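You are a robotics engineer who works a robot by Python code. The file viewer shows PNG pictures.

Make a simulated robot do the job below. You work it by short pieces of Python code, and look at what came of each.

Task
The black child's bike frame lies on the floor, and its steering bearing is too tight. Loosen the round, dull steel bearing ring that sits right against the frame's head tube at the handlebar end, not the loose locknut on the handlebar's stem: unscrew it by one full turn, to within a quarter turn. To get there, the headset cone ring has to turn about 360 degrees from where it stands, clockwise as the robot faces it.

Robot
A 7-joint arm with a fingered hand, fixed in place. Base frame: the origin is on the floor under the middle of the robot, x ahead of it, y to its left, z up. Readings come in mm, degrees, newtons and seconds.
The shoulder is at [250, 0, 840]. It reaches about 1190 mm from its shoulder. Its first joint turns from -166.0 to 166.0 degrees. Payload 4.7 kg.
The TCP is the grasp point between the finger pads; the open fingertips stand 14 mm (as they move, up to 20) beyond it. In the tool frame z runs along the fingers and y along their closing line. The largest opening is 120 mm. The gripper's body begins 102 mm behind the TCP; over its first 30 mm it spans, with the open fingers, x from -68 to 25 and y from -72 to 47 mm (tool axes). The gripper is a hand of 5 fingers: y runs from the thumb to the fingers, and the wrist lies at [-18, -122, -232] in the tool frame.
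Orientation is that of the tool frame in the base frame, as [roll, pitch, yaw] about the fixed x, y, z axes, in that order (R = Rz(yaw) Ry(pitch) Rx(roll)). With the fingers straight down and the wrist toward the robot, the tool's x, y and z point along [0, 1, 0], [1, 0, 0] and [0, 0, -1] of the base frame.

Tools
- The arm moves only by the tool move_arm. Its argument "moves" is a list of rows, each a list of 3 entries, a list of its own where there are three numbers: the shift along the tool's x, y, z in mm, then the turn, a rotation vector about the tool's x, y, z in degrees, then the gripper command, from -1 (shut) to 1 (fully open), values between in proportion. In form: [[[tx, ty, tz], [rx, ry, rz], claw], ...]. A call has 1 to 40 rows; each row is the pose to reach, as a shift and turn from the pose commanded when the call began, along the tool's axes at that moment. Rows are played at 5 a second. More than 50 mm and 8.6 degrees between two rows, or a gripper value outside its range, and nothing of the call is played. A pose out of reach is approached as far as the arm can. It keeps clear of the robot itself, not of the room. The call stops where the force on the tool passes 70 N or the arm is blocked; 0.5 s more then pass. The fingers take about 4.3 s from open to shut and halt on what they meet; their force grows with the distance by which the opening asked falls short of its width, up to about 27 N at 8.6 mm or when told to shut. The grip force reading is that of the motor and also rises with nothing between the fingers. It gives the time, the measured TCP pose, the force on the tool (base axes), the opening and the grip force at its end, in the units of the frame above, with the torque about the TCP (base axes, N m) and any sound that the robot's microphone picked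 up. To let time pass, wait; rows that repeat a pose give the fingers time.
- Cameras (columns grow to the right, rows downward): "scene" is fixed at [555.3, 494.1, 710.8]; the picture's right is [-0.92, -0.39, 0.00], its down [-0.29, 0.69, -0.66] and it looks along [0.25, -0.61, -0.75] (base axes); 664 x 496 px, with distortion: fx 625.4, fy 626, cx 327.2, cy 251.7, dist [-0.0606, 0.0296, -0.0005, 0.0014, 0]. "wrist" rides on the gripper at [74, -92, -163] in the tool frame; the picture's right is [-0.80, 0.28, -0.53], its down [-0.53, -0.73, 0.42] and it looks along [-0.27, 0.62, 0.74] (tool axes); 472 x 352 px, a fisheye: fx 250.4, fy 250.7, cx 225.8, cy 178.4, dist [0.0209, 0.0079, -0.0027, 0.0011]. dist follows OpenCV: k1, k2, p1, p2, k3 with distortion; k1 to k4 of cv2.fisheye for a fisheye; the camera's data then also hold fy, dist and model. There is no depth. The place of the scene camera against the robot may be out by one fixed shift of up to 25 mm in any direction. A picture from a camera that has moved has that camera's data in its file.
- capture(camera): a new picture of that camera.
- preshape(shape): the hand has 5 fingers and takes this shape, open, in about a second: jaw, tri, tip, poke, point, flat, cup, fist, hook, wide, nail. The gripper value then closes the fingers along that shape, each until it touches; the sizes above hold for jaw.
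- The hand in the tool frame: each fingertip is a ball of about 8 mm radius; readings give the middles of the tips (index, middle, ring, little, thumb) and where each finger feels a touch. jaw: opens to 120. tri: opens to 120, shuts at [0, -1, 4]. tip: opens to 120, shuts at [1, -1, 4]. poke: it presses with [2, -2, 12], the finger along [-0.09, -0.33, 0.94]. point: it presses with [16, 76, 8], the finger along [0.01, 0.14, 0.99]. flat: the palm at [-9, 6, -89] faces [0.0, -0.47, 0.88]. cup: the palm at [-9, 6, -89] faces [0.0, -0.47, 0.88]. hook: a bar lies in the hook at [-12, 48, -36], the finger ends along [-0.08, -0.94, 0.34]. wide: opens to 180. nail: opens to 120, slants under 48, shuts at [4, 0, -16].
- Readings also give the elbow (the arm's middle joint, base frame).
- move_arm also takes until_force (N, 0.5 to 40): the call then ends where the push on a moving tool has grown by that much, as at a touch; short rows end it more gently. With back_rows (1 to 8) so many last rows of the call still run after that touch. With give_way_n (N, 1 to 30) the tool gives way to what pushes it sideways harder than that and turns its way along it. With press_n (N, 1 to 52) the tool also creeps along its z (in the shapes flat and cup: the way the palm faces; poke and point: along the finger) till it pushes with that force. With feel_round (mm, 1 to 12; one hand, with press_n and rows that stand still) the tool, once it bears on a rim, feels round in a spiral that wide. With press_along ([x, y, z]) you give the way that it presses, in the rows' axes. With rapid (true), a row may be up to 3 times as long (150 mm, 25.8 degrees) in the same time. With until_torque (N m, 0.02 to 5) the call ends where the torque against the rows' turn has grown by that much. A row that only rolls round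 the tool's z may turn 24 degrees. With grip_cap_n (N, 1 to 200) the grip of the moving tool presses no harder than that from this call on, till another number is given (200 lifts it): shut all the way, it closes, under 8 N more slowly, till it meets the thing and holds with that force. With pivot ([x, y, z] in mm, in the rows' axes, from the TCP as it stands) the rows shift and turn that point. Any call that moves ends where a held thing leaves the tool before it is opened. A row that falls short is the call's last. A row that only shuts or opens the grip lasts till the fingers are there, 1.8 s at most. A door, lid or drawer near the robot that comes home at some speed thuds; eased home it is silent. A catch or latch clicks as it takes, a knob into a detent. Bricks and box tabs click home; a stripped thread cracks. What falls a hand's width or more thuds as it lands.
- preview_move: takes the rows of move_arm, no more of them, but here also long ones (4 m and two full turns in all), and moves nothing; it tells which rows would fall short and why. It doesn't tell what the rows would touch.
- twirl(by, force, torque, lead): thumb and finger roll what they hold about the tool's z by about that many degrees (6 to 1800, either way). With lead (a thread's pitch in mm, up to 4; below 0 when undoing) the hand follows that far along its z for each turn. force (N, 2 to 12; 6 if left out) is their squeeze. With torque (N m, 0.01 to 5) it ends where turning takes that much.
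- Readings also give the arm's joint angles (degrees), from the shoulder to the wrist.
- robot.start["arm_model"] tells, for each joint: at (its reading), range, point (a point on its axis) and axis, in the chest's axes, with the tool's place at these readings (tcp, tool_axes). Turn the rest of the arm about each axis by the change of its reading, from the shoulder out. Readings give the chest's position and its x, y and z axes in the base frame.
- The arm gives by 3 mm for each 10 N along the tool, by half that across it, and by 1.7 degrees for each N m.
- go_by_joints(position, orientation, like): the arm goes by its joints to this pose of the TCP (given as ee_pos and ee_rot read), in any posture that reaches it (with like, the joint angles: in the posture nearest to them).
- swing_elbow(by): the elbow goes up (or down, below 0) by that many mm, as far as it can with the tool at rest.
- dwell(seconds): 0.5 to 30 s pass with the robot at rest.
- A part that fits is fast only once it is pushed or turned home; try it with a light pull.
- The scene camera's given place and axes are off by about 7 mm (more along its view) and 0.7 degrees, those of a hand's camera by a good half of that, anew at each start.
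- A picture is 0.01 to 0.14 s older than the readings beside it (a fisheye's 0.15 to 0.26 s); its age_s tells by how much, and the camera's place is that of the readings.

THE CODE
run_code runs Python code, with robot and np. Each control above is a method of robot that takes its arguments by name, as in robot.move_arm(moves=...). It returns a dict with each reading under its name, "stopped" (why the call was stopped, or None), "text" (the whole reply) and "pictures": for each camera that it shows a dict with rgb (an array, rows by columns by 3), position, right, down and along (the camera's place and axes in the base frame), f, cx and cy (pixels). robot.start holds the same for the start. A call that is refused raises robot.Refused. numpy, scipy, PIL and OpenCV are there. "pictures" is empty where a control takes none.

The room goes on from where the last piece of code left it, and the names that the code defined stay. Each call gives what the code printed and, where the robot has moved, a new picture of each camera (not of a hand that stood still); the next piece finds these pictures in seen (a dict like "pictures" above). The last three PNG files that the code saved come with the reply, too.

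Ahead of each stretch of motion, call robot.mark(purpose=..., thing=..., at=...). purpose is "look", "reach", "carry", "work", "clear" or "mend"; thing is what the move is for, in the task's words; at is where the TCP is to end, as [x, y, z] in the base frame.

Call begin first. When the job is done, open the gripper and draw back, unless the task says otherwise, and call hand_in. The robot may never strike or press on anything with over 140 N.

Request:
begin()

```text
The code runs in /workdir/runs/start0.
clock: 0.0
ee_pos: [835.1, 71.3, 303.0]
ee_rot: [180.0, -0.1, 89.9]
ft_force: [0.6, -0.1, -0.4]
wrist_torque: [-0.03, 0.01, 0.04]
width: 119.5
gripper_force: 0.2
shape: jaw
fingertips: [[6.8, 68.1, 4.2], [-12.8, 68.1, 5.4], [-33.2, 68.8, 0.4], [-51.2, 66.9, -21.8], [0.1, -69.4, 3.0]]
joint angles: [-6.7, 51.0, 34.7, 96.0, 6.5, -38.7, 0.3]
elbow: [684.1, 52.0, 972.1]
chest position: [249.4, 0.2, 839.8]
chest axes: [[1.0, -0.0002, -0.0001], [0.0002, 1.0, 0.0], [0.0001, 0.0, 1.0]]
at 0 s; pictures: scene, wrist
```

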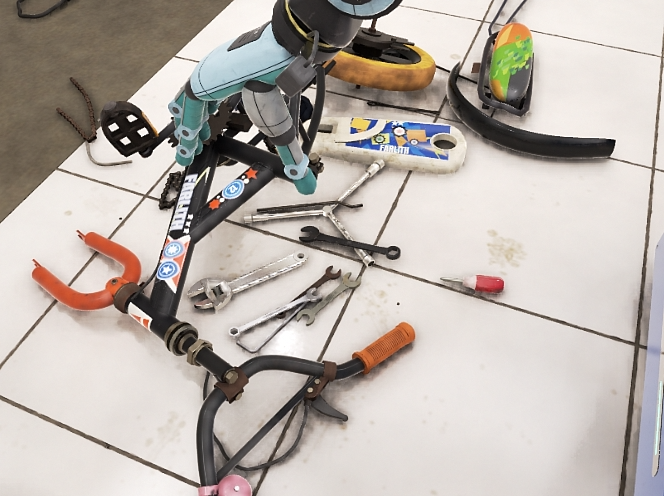

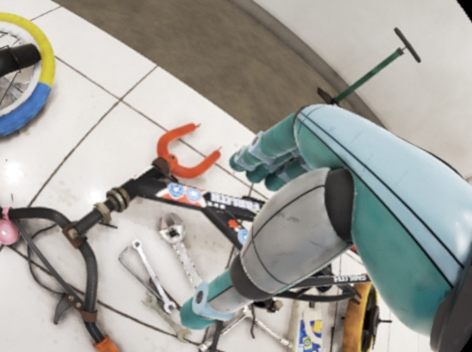

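```python
import cv2, numpy as np
from PIL import Image
s=robot.start
print(s.keys())
for k,v in s.items():
    if k not in('pictures','text'): print(k,v)
for c,p in s['pictures'].items():
    print(c,{k:v for k,v in p.items() if k!='rgb'})
def crop(p,x0,y0,x1,y1,sc,name):
    im=Image.fromarray(p['rgb'][y0:y1,x0:x1]).resize(((x1-x0)*sc,(y1-y0)*sc),Image.BICUBIC); im.save(name)
crop(s['pictures']['scene'],100,270,270,420,6,'a.png')
crop(s['pictures']['wrist'],50,140,200,260,7,'b.png')
```

```text
dict_keys(['stopped', 'text', 'clock', 'ee_pos', 'ee_rot', 'ft_force', 'wrist_torque', 'width', 'gripper_force', 'shape', 'fingertips', 'joint angles', 'elbow', 'chest position', 'chest axes', 'pictures', 'arm_model'])
stopped None
clock 0.0
ee_pos [835.1, 71.3, 303.0]
ee_rot [180.0, -0.1, 89.9]
ft_force [0.6, -0.1, -0.4]
wrist_torque [-0.03, 0.01, 0.04]
width 119.5
gripper_force 0.2
shape jaw
fingertips [[6.8, 68.1, 4.2], [-12.8, 68.1, 5.4], [-33.2, 68.8, 0.4], [-51.2, 66.9, -21.8], [0.1, -69.4, 3.0]]
joint angles [-6.7, 51.0, 34.7, 96.0, 6.5, -38.7, 0.3]
elbow [684.1, 52.0, 972.1]
chest position [249.4, 0.2, 839.8]
chest axes [[1.0, -0.0002, -0.0001], [0.0002, 1.0, 0.0], [0.0001, 0.0, 1.0]]
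arm_model {'at': [-6.68, 50.96, 34.68, 96.03, 6.48, -38.65, 0.28], 'range': [[-164.0, 164.0], [-84.0, 118.0], [-26.0, 95.0], [2.0, 147.0], [-164.0, 164.0], [-115.0, 115.0], [-172.0, 172.0]], 'point': [[-0.1, 0.0, -159.9], [-0.1, 0.0, 0.1], [187.9, 22.0, 153.7], [432.6, 50.7, 129.9], [470.8, 55.1, -9.7], [462.3, 54.2, -303.6], [504.5, 54.1, -359.5]], 'axis': [[0.0001, 0.0, -1.0], [-0.1164, 0.9932, 0.0], [-0.1164, 0.9932, 0.0], [-0.1164, 0.9932, 0.0], [-0.0288, -0.0034, -0.9996], [-0.0036, 1.0, -0.0033], [0.6018, -0.0005, -0.7986]], 'slides': [False, False, False, False, False, False, False], 'tcp': [584.8, 71.9, -535.9], 'tool_axes': [[0.0003, 1.0, -0.0003], [1.0, -0.0003, 0.0], [0.0, -0.0003, -1.0]]}
scene {'position': array([555.3, 494.1, 710.8]), 'right': array([-0.9225, -0.3861,  0.    ]), 'down': array([-0.2905,  0.694 , -0.6588]), 'along': array([ 0.2544, -0.6077, -0.7523]), 'f': 625.4, 'cx': 327.2, 'cy': 251.7, 'fy': 626.0, 'dist': array([-0.0606,  0.0296, -0.0005,  0.0014,  0.    ]), 'model': 'radial', 'age_s': 0.049}
wrist {'position': array([742.4, 145.9, 465.7]), 'right': array([ 0.2787, -0.8038,  0.5255]), 'down': array([-0.7332, -0.5315, -0.4241]), 'along': array([ 0.6203, -0.2671, -0.7375]), 'f': 250.4, 'cx': 225.8, 'cy': 178.4, 'fy': 250.7, 'dist': array([ 0.0209,  0.0079, -0.0027,  0.0011]), 'model': 'fisheye', 'age_s': 0.219}
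at 0 s; pictures: a.png, b.png
```

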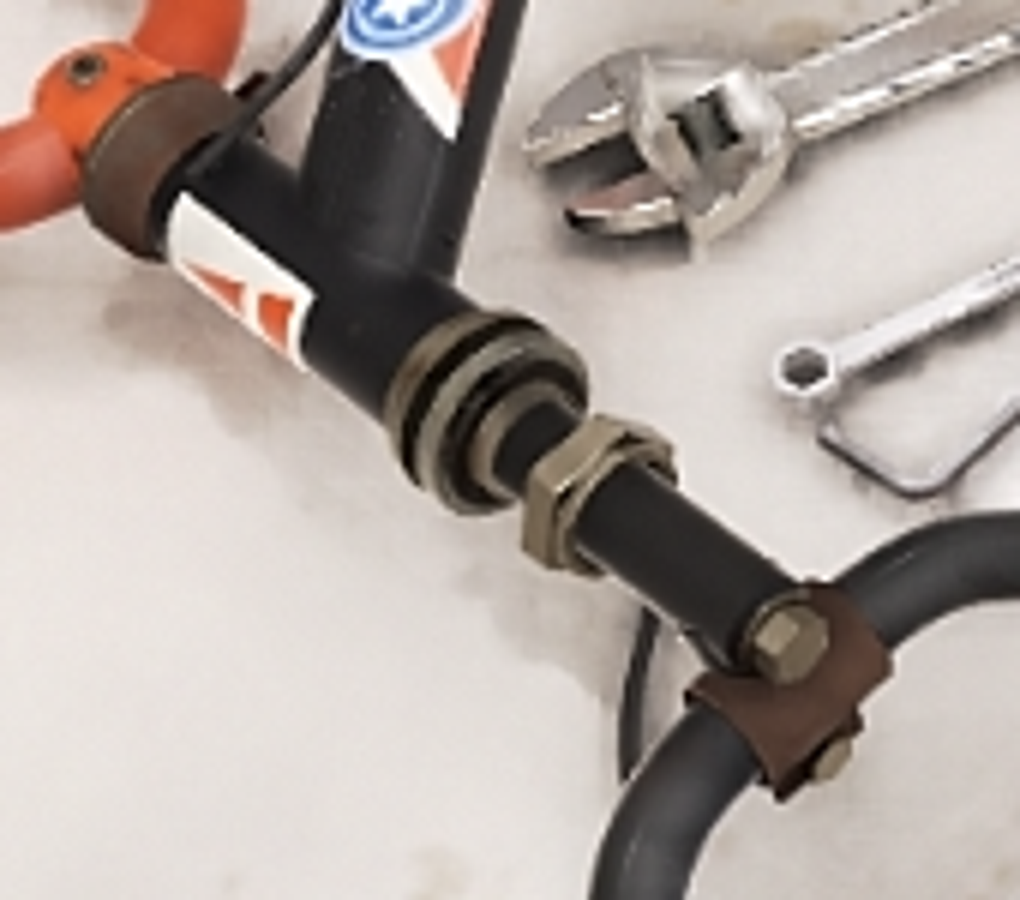

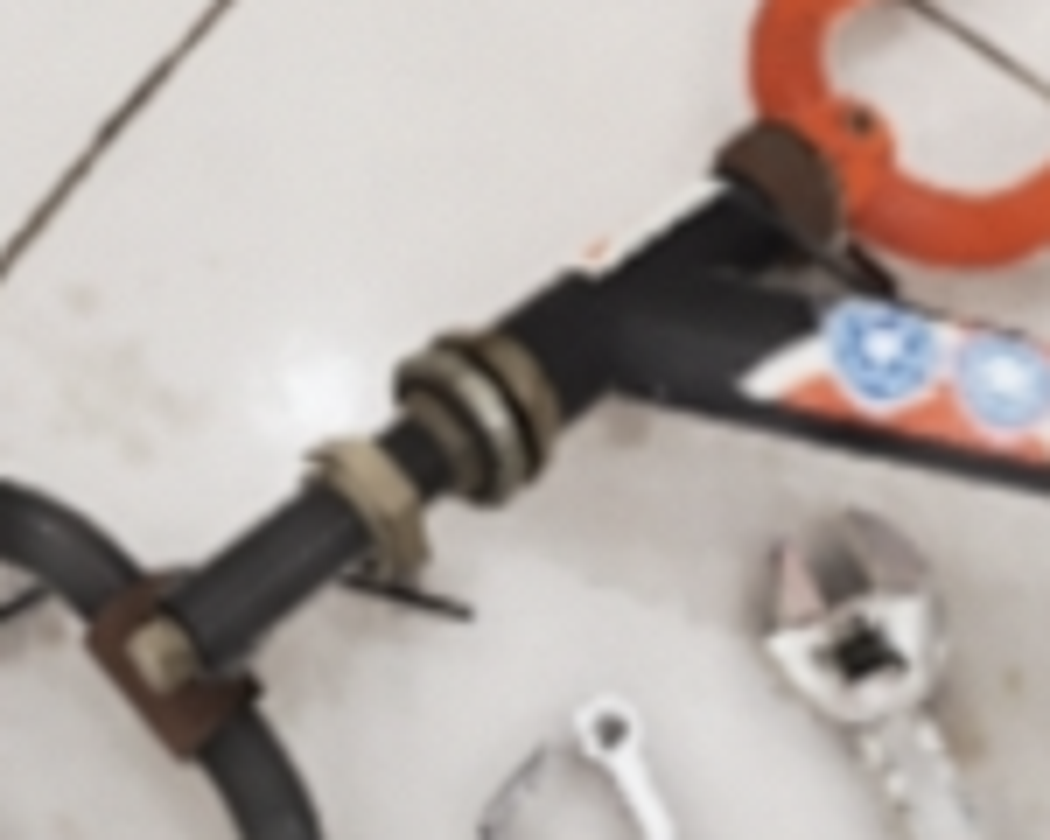

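```python
from scipy.spatial.transform import Rotation as Rot
def K(p): return np.array([[p['f'],0,p['cx']],[0,p['fy'],p['cy']],[0,0,1.]])
def Rc(p): return np.array([p['right'],p['down'],p['along']]).T
def ray(p,uv):
    uv=np.array(uv,float).reshape(1,1,2)
    if p['model']=='fisheye': n=cv2.fisheye.undistortPoints(uv,K(p),np.array(p['dist']))
    else: n=cv2.undistortPoints(uv,K(p),np.array(p['dist']))
    d=Rc(p)@np.array([*n.ravel(),1]); return np.array(p['position']),d/np.linalg.norm(d)
def proj(p,X):
    X=np.atleast_2d(X).astype(float); Xc=(X-p['position'])@Rc(p)
    if p['model']=='fisheye': u,_=cv2.fisheye.projectPoints(Xc.reshape(-1,1,3),np.zeros(3),np.zeros(3),K(p),np.array(p['dist']))
    else: u,_=cv2.projectPoints(Xc,np.zeros(3),np.zeros(3),K(p),np.array(p['dist']))
    return u.reshape(-1,2)
def tri(rs):
    A=sum(np.eye(3)-np.outer(d,d) for o,d in rs); b=sum((np.eye(3)-np.outer(d,d))@o for o,d in rs)
    X=np.linalg.solve(A,b); return X,[np.round((np.eye(3)-np.outer(d,d))@(X-o),1) for o,d in rs]
S0=s['pictures']['scene'];W0=s['pictures']['wrist']
def uc(X,o,sc): return (o[0]+(X[0]+.5)/sc-.5,o[1]+(X[1]+.5)/sc-.5)
F={'bolt':((790,645),(160,655)),'fork':((84,68),(860,120)),'ring':((497,420),(465,425)),'nut':((598,495),(370,510)),'span':((803,370),(608,730)),'worm':((708,120),(858,655)),'lowcup':((165,165),(778,190))}
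for k,(a,b) in F.items():
    X,e=tri([ray(S0,uc(a,(100,270),6)),ray(W0,uc(b,(50,140),7))]); print(k,X.round(1),e)
Image.fromarray(S0['rgb']).resize((1328,992),Image.BICUBIC).save('a.png')
Image.fromarray(W0['rgb']).resize((1416,1056),Image.BICUBIC).save('b.png')
```

```text
bolt [811.6 197.9  65.4] [array([8.9, 2.7, 2.1]), array([-8.9, -2.7, -2.1])]
fork [1031.1  124.9   66.9] [array([10.8, -1.1,  8.3]), array([-10.8,   1.1,  -8.3])]
ring [899.9 167.8  54.7] [array([10.1,  1.7,  4.3]), array([-10.1,  -1.7,  -4.3])]
nut [869.8 176.2  54.4] [array([9.2, 2.1, 3.2]), array([-9.2, -2.1, -3.2])]
span [875.3  93.5 -18. ] [array([8.7, 2.5, 2.3]), array([-8.7, -2.5, -2.3])]
worm [930.8  39.  -13.4] [array([9.1, 2. , 3.3]), array([-9.1, -2. , -3.3])]
lowcup [1008.9  132.8   49.9] [array([10.6, -0.3,  7.2]), array([-10.6,   0.3,  -7.2])]
at 0 s; pictures: a.png, b.png
```

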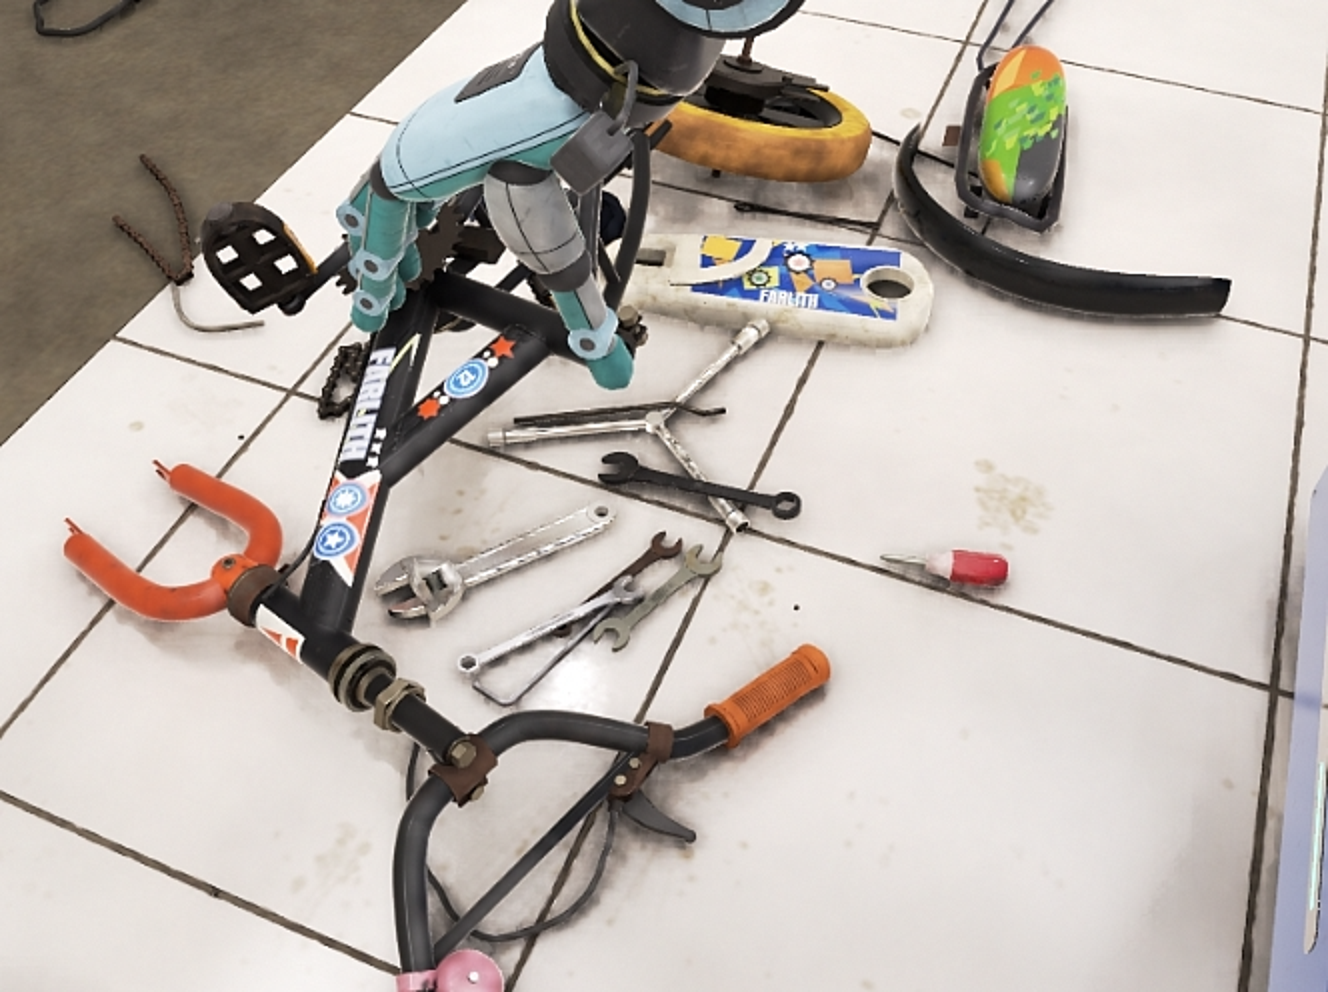

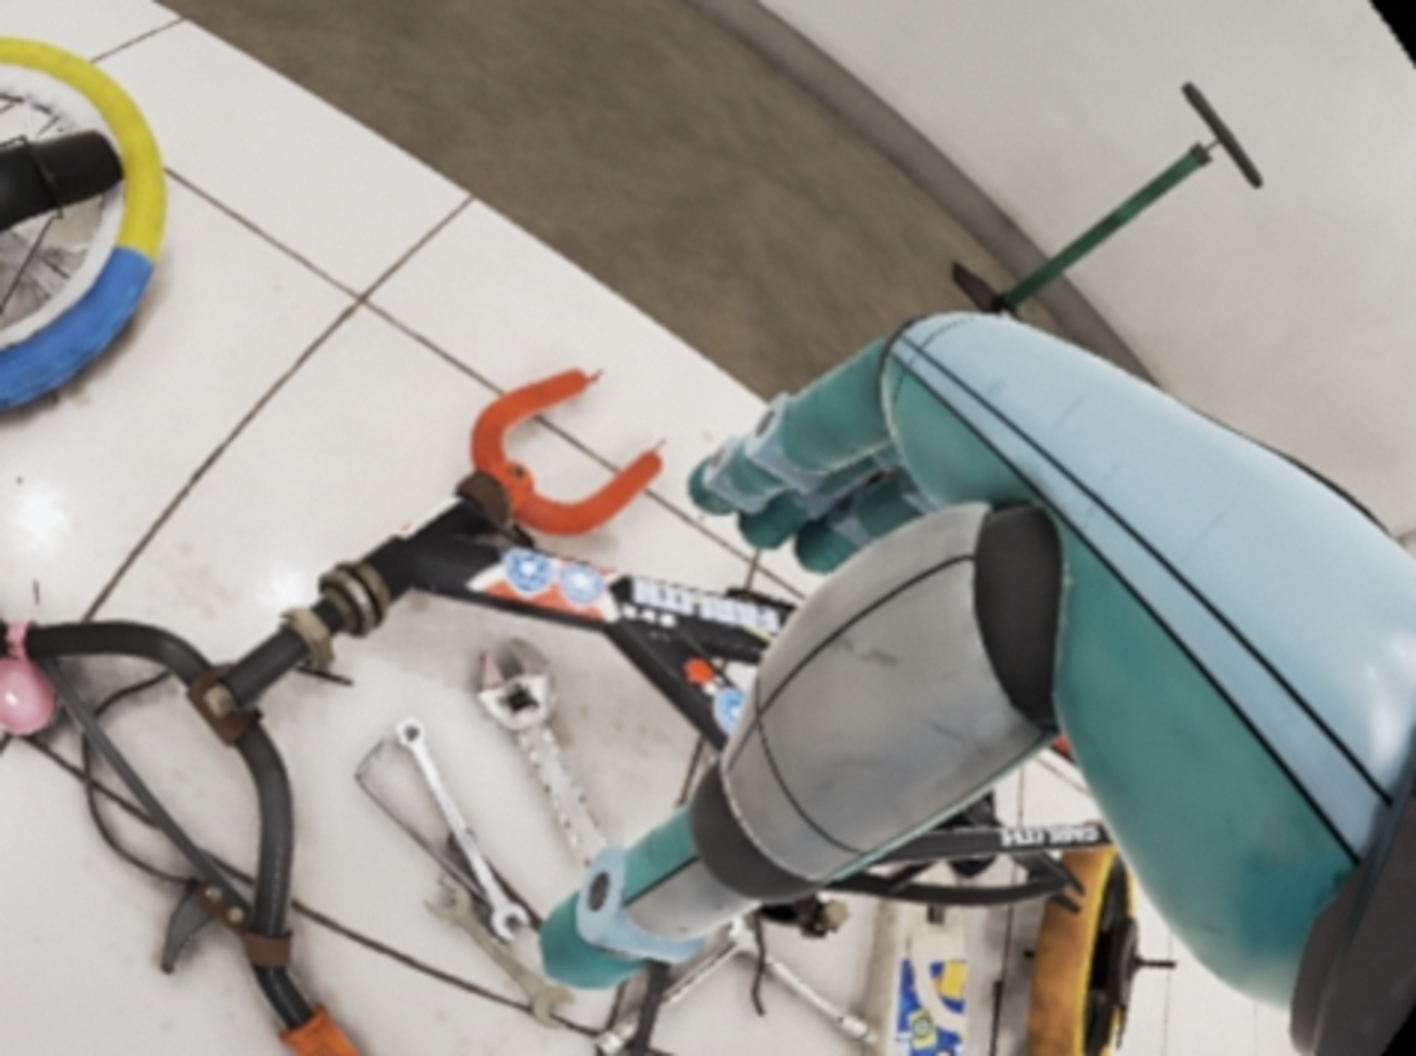

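```python
def Rt(r): return Rot.from_euler('xyz',r['ee_rot'],degrees=True).as_matrix()
def tips(r): return np.array(r['ee_pos'])+np.array(r['fingertips'])@Rt(r).T
def show(p,x0,y0,x1,y1,sc,name,pts=None,lines=None,gamma=1.0):
    a=p['rgb'][y0:y1,x0:x1]
    a=(255*(a/255.)**gamma).astype(np.uint8)
    im=np.array(Image.fromarray(a).resize(((x1-x0)*sc,(y1-y0)*sc),Image.BICUBIC))
    if pts is not None:
        for u in proj(p,pts):
            cv2.circle(im,(int((u[0]-x0+.5)*sc),int((u[1]-y0+.5)*sc)),3,(255,0,0),-1)
    if lines is not None:
        for L in lines:
            u=((proj(p,L)-[x0,y0]+.5)*sc).astype(np.int32)
            cv2.polylines(im,[u.reshape(-1,1,2)],False,(0,255,0),1)
    Image.fromarray(im).save(name)
print(tips(s))
show(S0,150,80,350,220,6,'a.png',tips(s))
show(W0,160,110,320,345,5,'b.png',tips(s))
print(proj(S0,tips(s)),proj(W0,tips(s)))
```

```text
[[903.21177729  77.98845279 298.81187463]
 [903.17757256  58.39060689 297.57766802]
 [903.84195162  37.98072067 302.54205571]
 [901.91047102  19.9453454  324.71060598]
 [765.70028937  71.52636146 300.0001791 ]]
[[174.28388198 138.51648687]
 [184.32786502 128.71080849]
 [192.94215083 114.04127689]
 [199.9586747   88.09435603]
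 [296.01741242 167.15021528]] [[237.94699554 166.93544939]
 [252.85989107 178.32904289]
 [271.50681457 186.54273706]
 [299.50056623 188.48344563]
 [195.6891052  312.78505081]]
at 0 s; pictures: a.png, b.png
```

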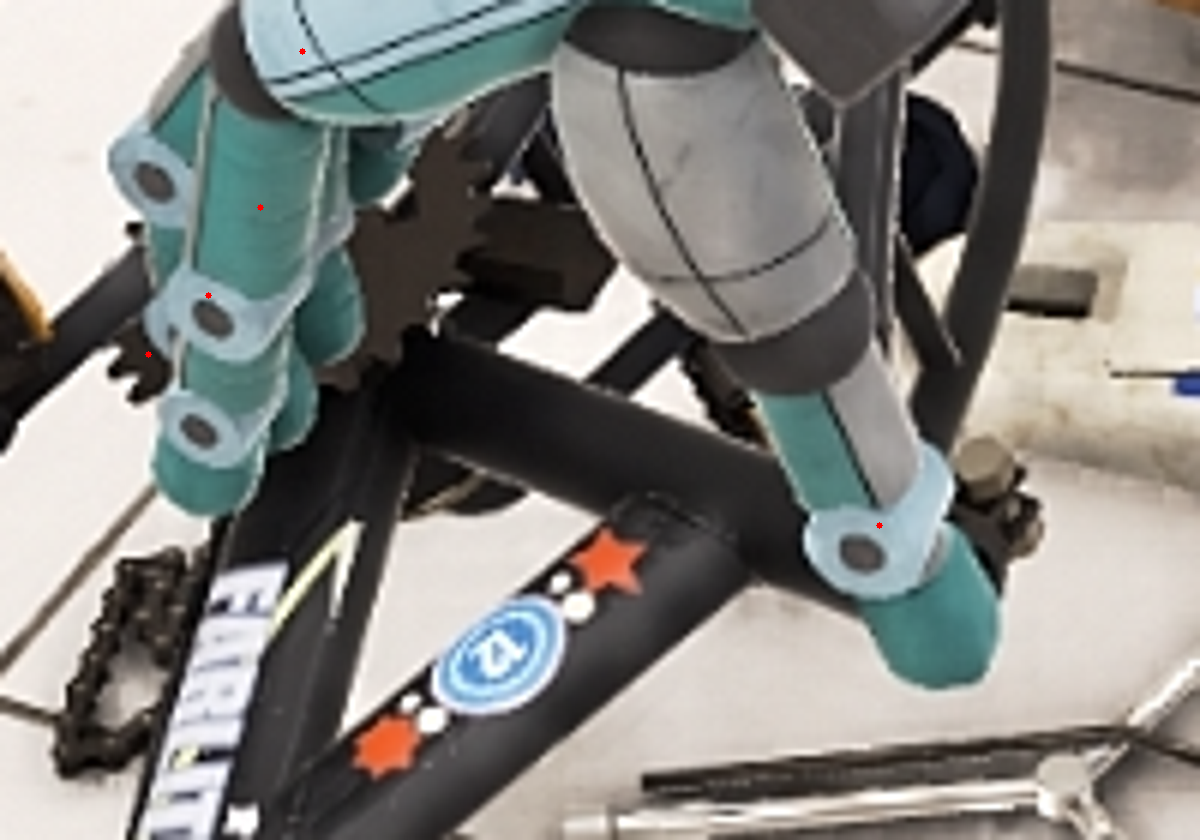

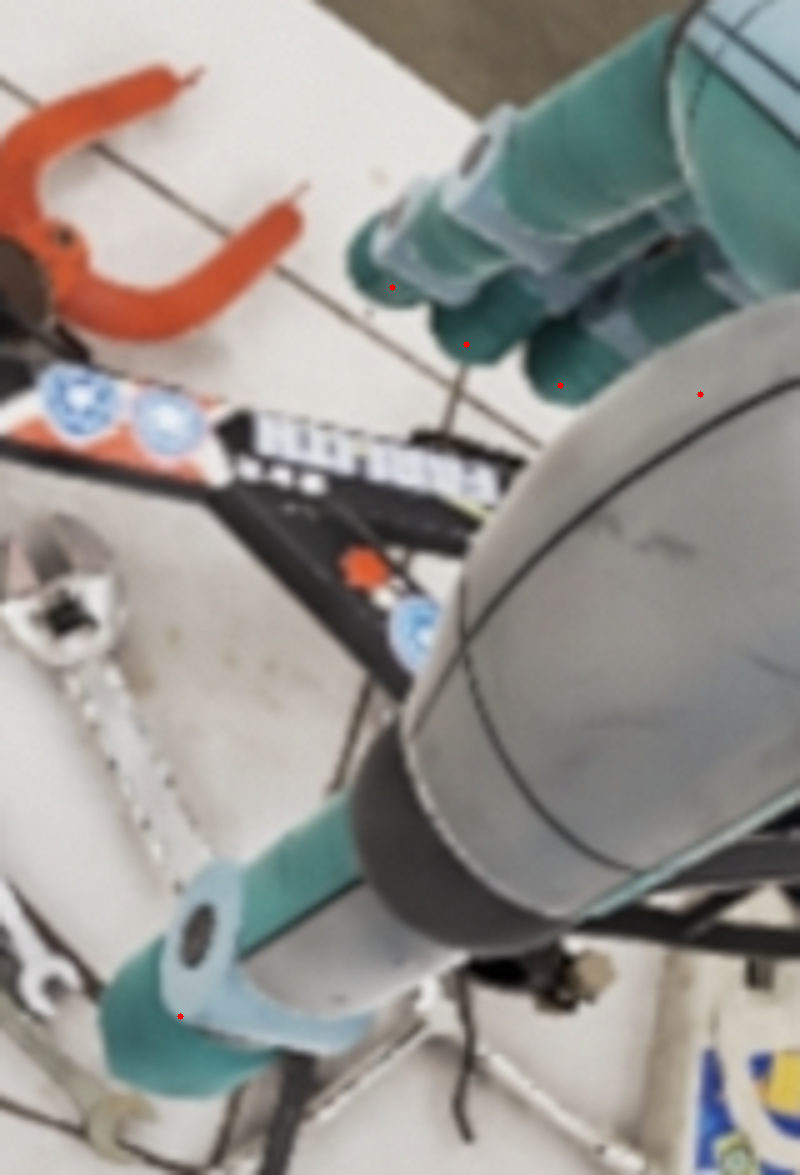

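```python
show(S0,20,160,270,330,5,'a.png')
show(S0,180,230,430,496,4,'b.png')
show(W0,0,80,270,352,4,'c.png')
```

```text
at 0 s; pictures: a.png, b.png, c.png
```

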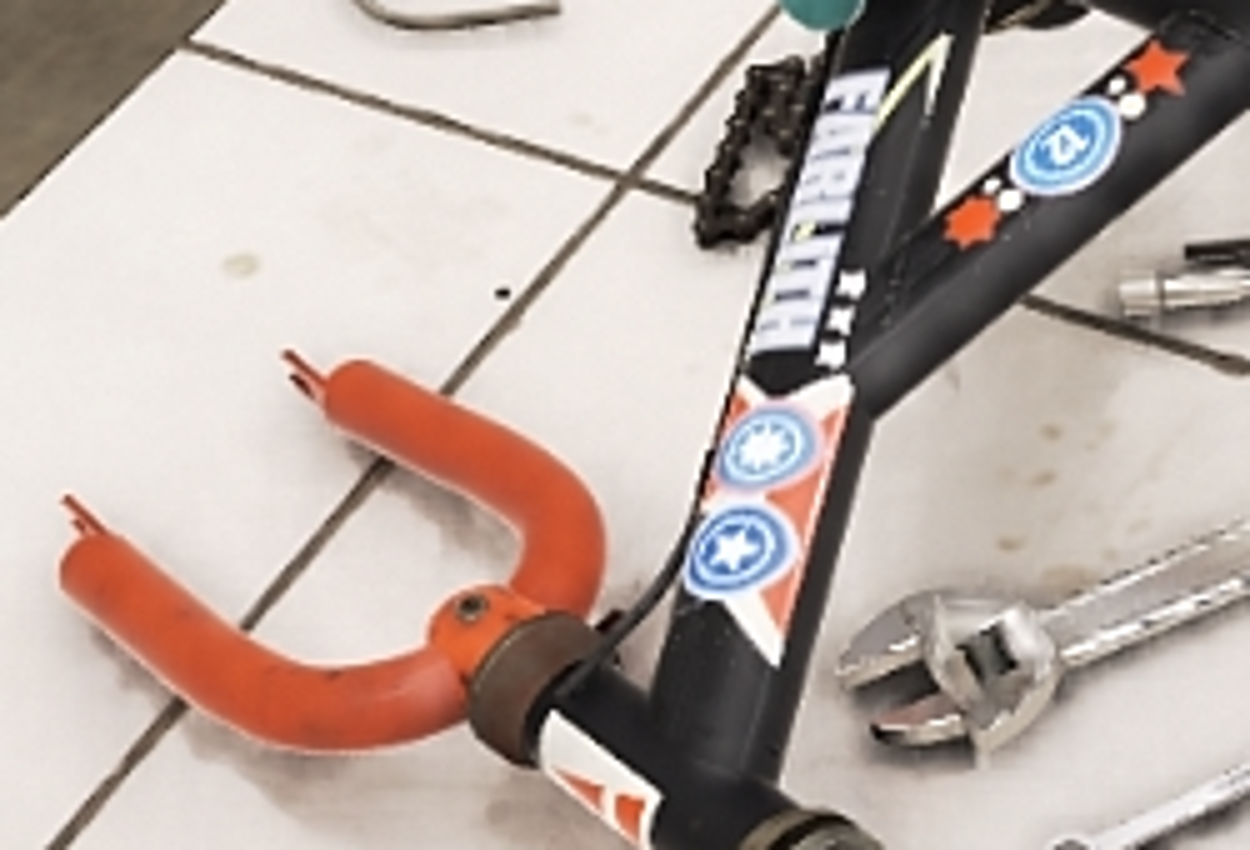

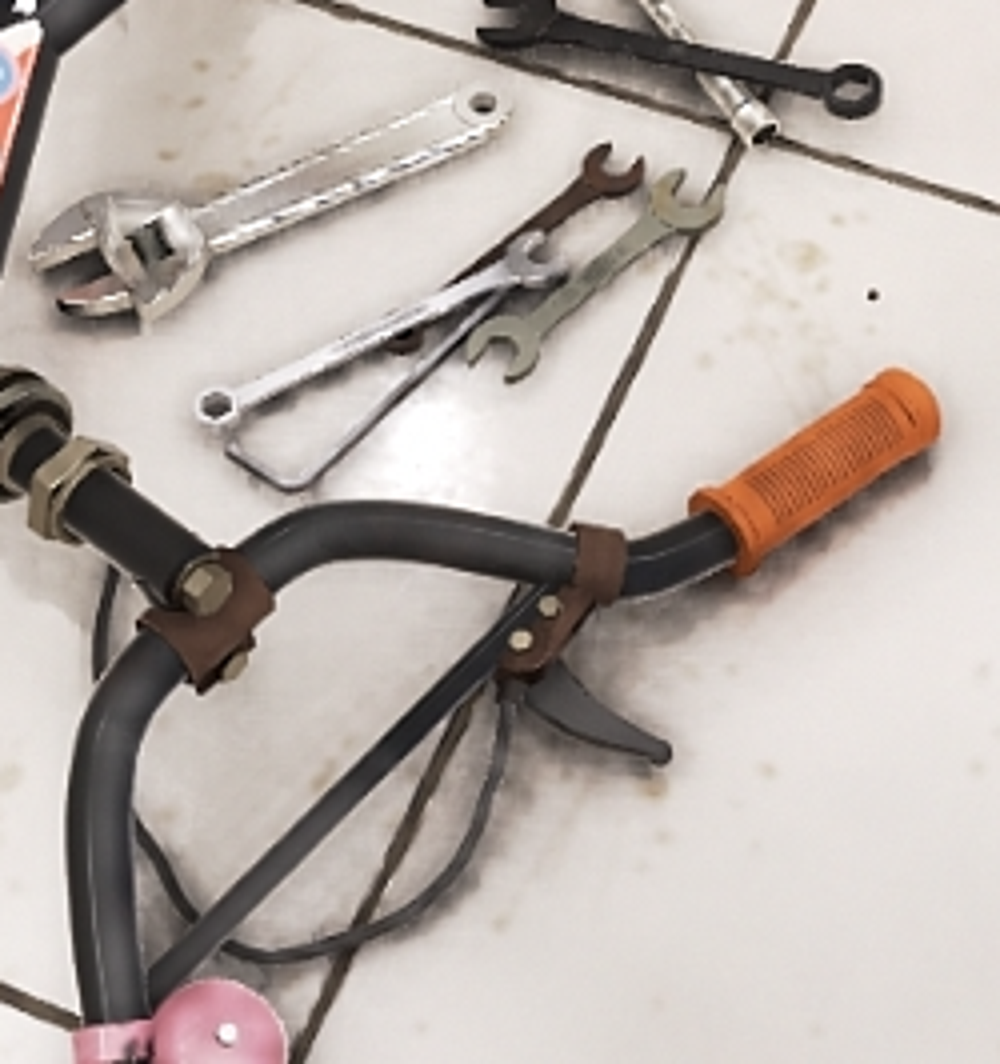

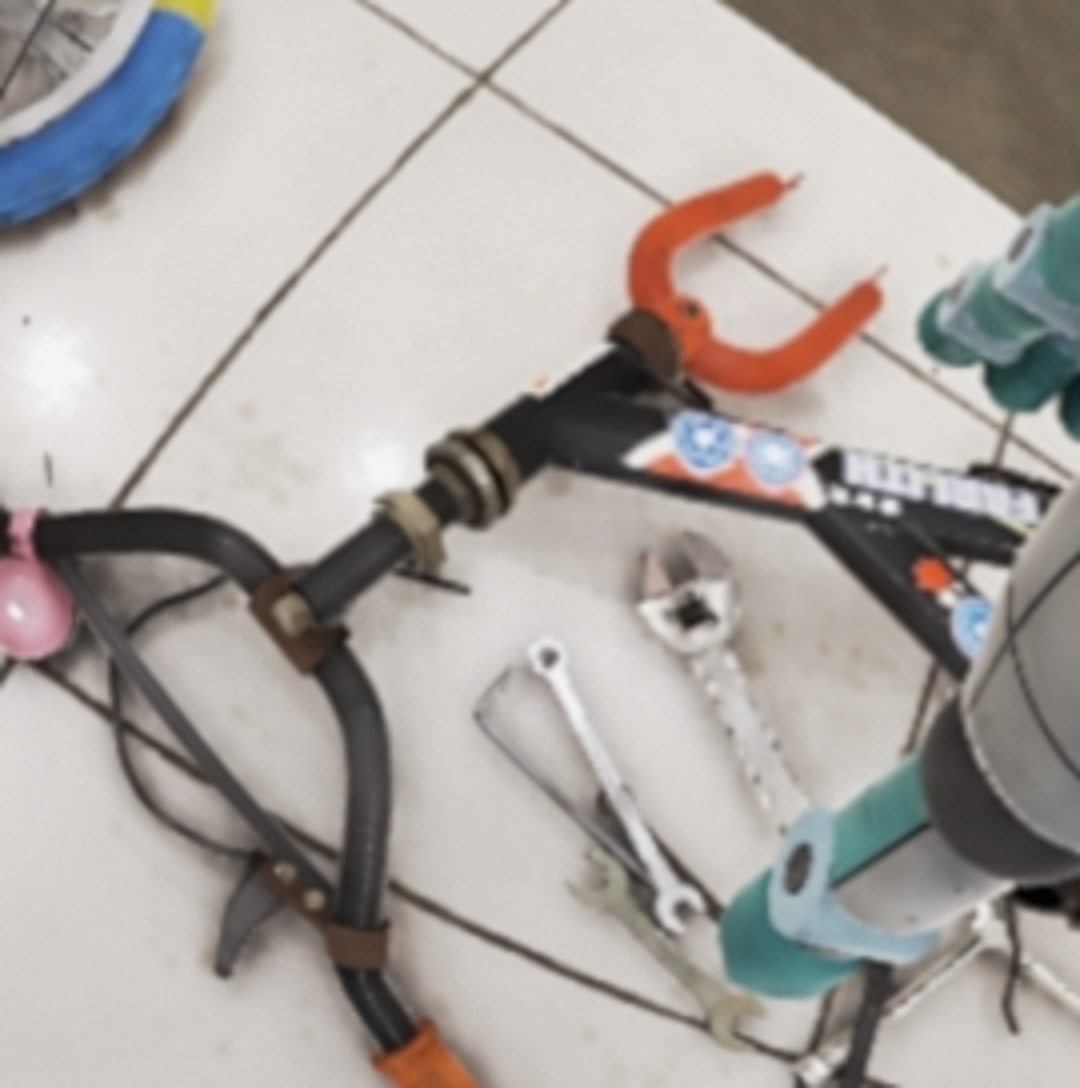

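```python
from scipy.optimize import least_squares
A=lambda X:uc(X,(20,160),5); B=lambda X:uc(X,(180,230),4); C=lambda X:uc(X,(0,80),4)
views={'S0':(S0,None),'W0':(W0,Rt(s))}
obs={}
for k,(a,b) in F.items():
    if k in('bolt','fork','span','worm','ring','nut','lowcup'): obs[k]={'S0':uc(a,(100,270),6),'W0':uc(b,(50,140),7)}
obs.update({
'x1':{'S0':A((627,182)),'W0':C((1003,432))},
'ft1':{'S0':A((68,498)),'W0':C((800,177))},
'ft2':{'S0':A((287,353)),'W0':C((884,269))},
'st1':{'S0':A((735,550)),'W0':C((705,439))},
'st2':{'S0':A((765,450)),'W0':C((774,456))},
'rs':{'S0':A((972,221)),'W0':C((931,574))},
'b1':{'S0':B((548,605)),'W0':C((314,899))},
'b2':{'S0':B((520,639)),'W0':C((283,874))},
'lev':{'S0':B((661,753)),'W0':C((223,968))},
'allen':{'S0':B((292,488)),'W0':C((478,714))},
'x2':{'S0':B((748,131)),'W0':C((813,1064))},
})
zknown={'x1':(0,.5),'x2':(0,.5),'allen':(3,2),'span':(7,4),'worm':(10,4)}
T=tips(s)
known=[('S0',T[0],uc((210,468),(150,80),6)),('S0',T[1],uc((268,402),(150,80),6)),('S0',T[2],uc((318,318),(150,80),6)),('S0',T[4],uc((935,628),(150,80),6)),
('W0',T[0],uc((395,262),(160,110),5)),('W0',T[1],uc((476,320),(160,110),5)),('W0',T[2],uc((570,362),(160,110),5)),('W0',T[4],uc((178,1015),(160,110),5))]
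def adj(p,R,x):
    q=dict(p)
    if R is None: dp=x[0:3]; dR=Rot.from_rotvec(np.radians(x[3:6])).as_matrix()
    else: dp=R@x[6:9]; dR=Rot.from_rotvec(R@np.radians(x[9:12])).as_matrix()
    q['position']=np.array(p['position'])+dp
    for k in('right','down','along'): q[k]=dR@p[k]
    return q
def BA(verbose=True):
    names=list(obs)
    X0=np.concatenate([tri([ray(views[v][0],u) for v,u in obs[n].items()])[0] for n in names])
    def res(x):
        V={k:adj(p,R,x) for k,(p,R) in views.items()}
        r=[x[0:3]/14,x[3:6]/.45,x[6:9]/2.5,x[9:12]/.28]
        for i,n in enumerate(names):
            X=x[12+3*i:15+3*i]
            for v,u in obs[n].items(): r.append((proj(V[v],X)[0]-u)/(1.2 if n in('ring','nut','lowcup','worm','x2') else .5))
            if n in zknown: r.append([(X[2]-zknown[n][0])/zknown[n][1]])
        for v,X,u in known: r.append((proj(V[v],X)[0]-u)/1.8)
        return np.concatenate(r)
    o=least_squares(res,np.concatenate([np.zeros(12),X0]),loss='soft_l1')
    cov=np.linalg.inv(o.jac.T@o.jac); sd=np.sqrt(np.diag(cov))
    P={n:o.x[12+3*i:15+3*i] for i,n in enumerate(names)}
    V={k:adj(p,R,o.x) for k,(p,R) in views.items()}
    if verbose:
        print(o.x[:12].round(2),sd[:12].round(2),o.cost)
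        for i,n in enumerate(names): print(n,P[n].round(1),sd[12+3*i:15+3*i].round(1),[(proj(V[v],P[n])[0]-u).round(1).tolist() for v,u in obs[n].items()])
        for v,X,u in known: print(v,(proj(V[v],X)[0]-u).round(1))
    return o.x[:12],P,V
cal,P,V=BA()
```

```text
[ 9.78  2.15 20.73  0.05 -0.29 -0.4  -2.57 -0.23  5.22  0.14 -0.1  -0.04] [3.76 4.9  4.57 0.3  0.31 0.29 1.44 1.51 2.25 0.27 0.26 0.24] 7.188491081048024
bolt [815.1 194.7  81.9] [1.9 1.9 2.7] [[-0.2, -0.0], [-0.1, 0.2]]
fork [1036.4  121.1   73.8] [2.8 2.1 3.4] [[-0.2, -0.2], [-0.2, 0.3]]
ring [901.6 165.4  70.5] [3.  2.4 5. ] [[-0.1, -0.0], [-0.0, 0.1]]
nut [871.9 173.7  71.3] [2.7 2.4 4.9] [[0.2, 0.1], [0.1, -0.3]]
span [873.9  95.7   9. ] [2.2 2.  2.9] [[0.0, 0.1], [0.1, -0.0]]
worm [928.1  42.3  11.6] [3.1 3.2 4.1] [[-0.0, 0.7], [0.8, 0.1]]
lowcup [1012.4  129.7   59.8] [4.4 3.  6.1] [[-0.0, -0.0], [-0.0, 0.0]]
x1 [1147.8  -96.7   -0. ] [3.  2.6 0.5] [[0.0, -0.1], [-0.2, 0.0]]
ft1 [1214.   102.8   20.7] [4.6 2.7 4.4] [[0.1, 0.1], [0.1, -0.1]]
ft2 [1189.7   26.6   19.6] [5.  3.2 4.9] [[0.1, 0.1], [0.1, -0.1]]
st1 [968.   88.1  92. ] [2.3 1.9 3.1] [[-0.0, -0.0], [-0.0, 0.1]]
st2 [975.4  58.5  98.1] [2.5 2.1 3.3] [[-0.1, -0.0], [-0.1, 0.1]]
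rs [949.7 -18.5 124.2] [3.  3.  4.2] [[0.0, 0.0], [0.0, -0.0]]
b1 [729.6 139.2  39.7] [2.2 1.9 3.1] [[0.0, -0.0], [0.0, -0.0]]
b2 [732.5 154.   41. ] [2.2 2.  3.1] [[0.2, -0.0], [0.0, -0.2]]
lev [683.8 159.3  10.9] [2.4 2.1 3.4] [[-0.3, 0.0], [0.0, 0.4]]
allen [836.3 111.8   3. ] [2.1 1.9 1.8] [[0.3, 0.0], [0.1, -0.4]]
x2 [ 748.5 -100.2   -0. ] [2.8 3.  0.5] [[-0.1, -0.7], [-0.7, 0.2]]
S0 [ 0.7 -0.7]
S0 [0.5 0.3]
S0 [ 0.3 -0.4]
S0 [-0.1  0.5]
W0 [0.5 0.3]
W0 [-0.6  0.4]
W0 [-0.5  0.5]
W0 [ 0.5 -1.8]
at 0 s; pictures: none, as the robot has not moved
```

```python
u=P['bolt']-P['lowcup']; u/=np.linalg.norm(u)   # toward handlebar
c=P['bolt']+u*((P['ring']-P['bolt'])@u); print(u,c)
def frame(u):
    y=np.cross([0,0,-1.],u); y/=np.linalg.norm(y); z=np.cross(u,y); return np.array([u,y,z]).T
def circ(c,u,t,r):
    Fm=frame(u); a=np.linspace(0,2*np.pi,60)
    return c+u*t+r*(np.outer(np.cos(a),Fm[:,1])+np.outer(np.sin(a),Fm[:,2]))
print(frame(u))
L=[circ(c,u,2.5,22),circ(c,u,-2.5,22),circ(c,u,-7,22),circ(c,u,-12,22),circ(c,u,60,11),np.array([c-130*u,c+100*u])]
show(V['S0'],150,305,230,375,13,'a.png',lines=L,gamma=.7)
show(V['W0'],85,175,145,230,16,'b.png',lines=L,gamma=.7)
show(V['S0'],150,305,230,375,13,'c.png',gamma=.7)
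```

```text
[-0.94451271  0.31103918  0.10559532] [901.99952438 166.04815197  72.17653536]
[[-0.94451271  0.31278792 -0.10029686]
 [ 0.31103918  0.94982299  0.03302894]
 [ 0.10559532  0.         -0.99440919]]
at 0 s; pictures: a.png, b.png, c.png
```

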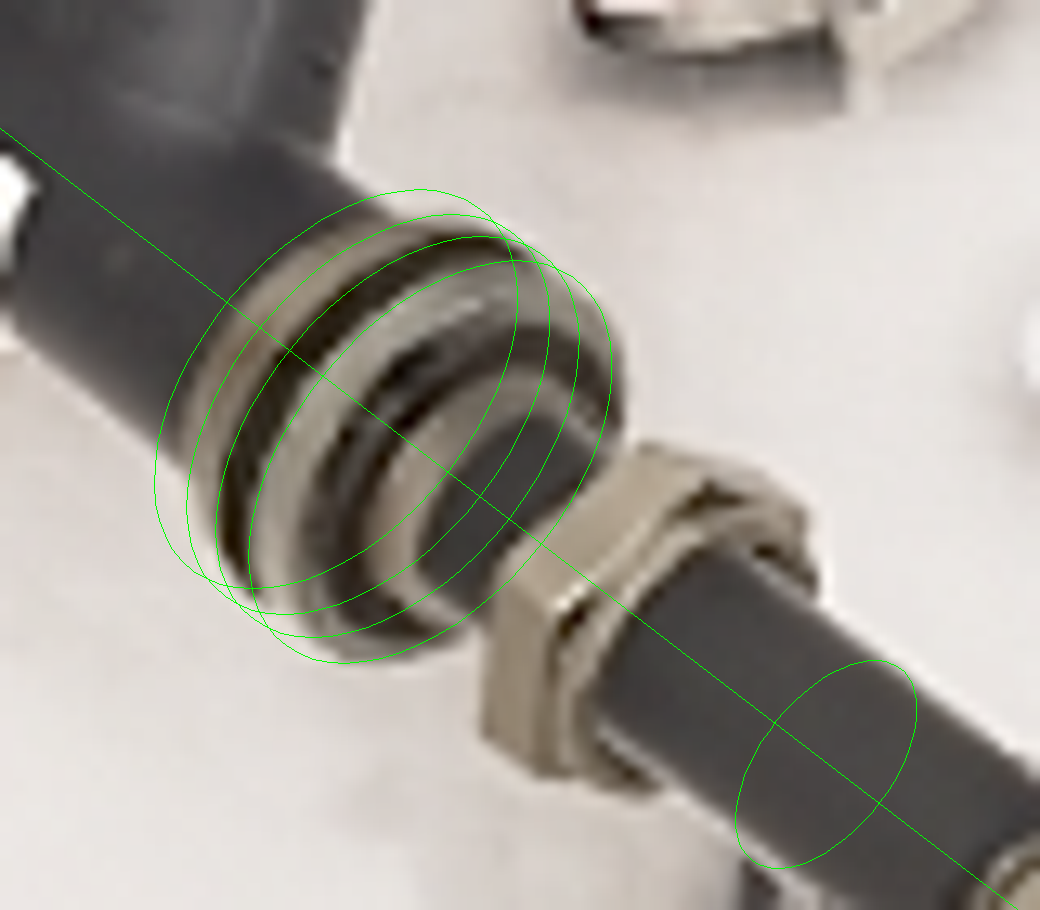

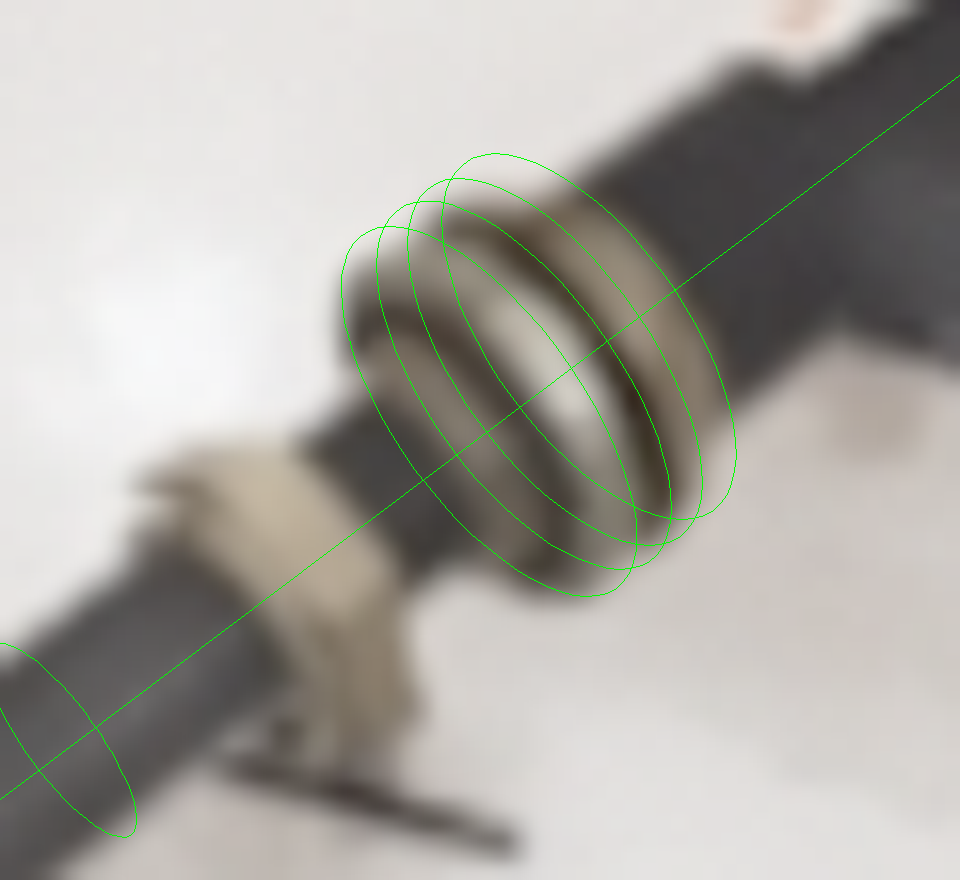

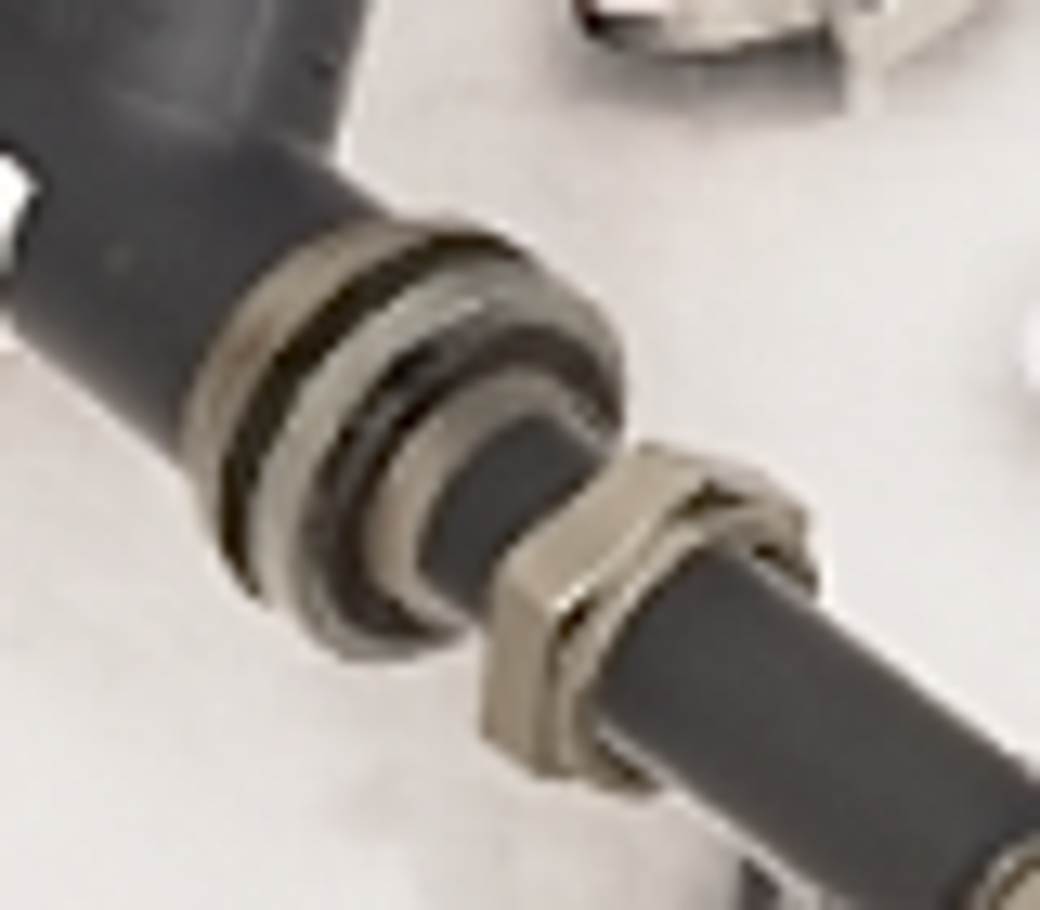

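```python
c0=c+2.5*u+np.array([-.3,-1,0])
def Rth(th,u_=None): 
    u_=u if u_ is None else u_
    return frame(u_)@Rot.from_rotvec([-np.radians(th),0,0]).as_matrix()
cur_p=np.array(s['ee_pos']); cur_R=Rt(s)
def row(p,R,g,p0=None,R0=None):
    p0=cur_p if p0 is None else p0; R0=cur_R if R0 is None else R0
    return [(R0.T@(p-p0)).tolist(),np.degrees(Rot.from_matrix(R0.T@R).as_rotvec()).tolist(),float(g)]
for th0,th1 in[(-45,45),(-60,30),(-75,45),(-90,30)]:
    rows=[row(c0-Rth(th0)[:,2]*90,Rth(th0),0),row(c0,Rth(th0),0)]+[row(c0,Rth(t),0) for t in np.arange(th0+15,th1+1,15)]
    r=robot.preview_move(moves=rows); print(th0,th1,r['text'])
for n in['st1','st2','rs','nut','bolt','b1','lowcup']: print(n,(frame(u).T@(P[n]-c0)).round(0))
```

```text
-45 45 would fall short: row 1, 2, 3, 8 (row 1: the arm can't take that pose from this posture; short by 121.0 mm and 42.0 degrees; no clear posture reaches the last pose from here; it does with the tool turned by [-13.0, -4.0, -6.0] degrees about the base axes)
fingertips at the last pose, as now bent (base frame): [[913.0, 215.0, 119.0], [932.0, 210.0, 116.0], [950.0, 201.0, 118.0], [963.0, 178.0, 130.0], [879.0, 123.0, 23.0]]
-60 30 would fall short: row 1, 2, 3, 4, 5, 6, 7, 8 (row 1: the arm can't take that pose from this posture; short by 159.0 mm and 56.0 degrees; another posture of the arm reaches the last pose)
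fingertips at the last pose, as now bent (base frame): [[914.0, 225.0, 104.0], [933.0, 219.0, 101.0], [952.0, 211.0, 104.0], [967.0, 193.0, 120.0], [877.0, 112.0, 36.0]]
-75 45 would fall short: row 1, 2, 3, 4, 5, 6, 7, 8, 9, 10 (row 1: joint 7 at its end (1 is at the shoulder); short by 145.0 mm and 52.0 degrees; no clear posture reaches the last pose from here; it does with the tool turned by [-13.0, -4.0, -6.0] degrees about the base axes)
fingertips at the last pose, as now bent (base frame): [[913.0, 215.0, 119.0], [932.0, 210.0, 116.0], [950.0, 201.0, 118.0], [963.0, 178.0, 130.0], [879.0, 123.0, 23.0]]
-90 30 would fall short: row 1, 2, 3, 4, 5, 6, 7, 8, 9, 10 (row 1: joint 7 at its end (1 is at the shoulder); short by 153.0 mm and 58.0 degrees; another posture of the arm reaches the last pose)
fingertips at the last pose, as now bent (base frame): [[914.0, 225.0, 104.0], [933.0, 219.0, 101.0], [952.0, 211.0, 104.0], [967.0, 193.0, 120.0], [877.0, 112.0, 36.0]]
st1 [-87. -52. -29.]
st2 [-103.  -78.  -37.]
rs [ -99. -159.  -63.]
nut [28. -1.  4.]
bolt [90.  1.  0.]
b1 [149. -78.  49.]
lowcup [-119.    1.    0.]
at 0 s; pictures: scene, wrist
```

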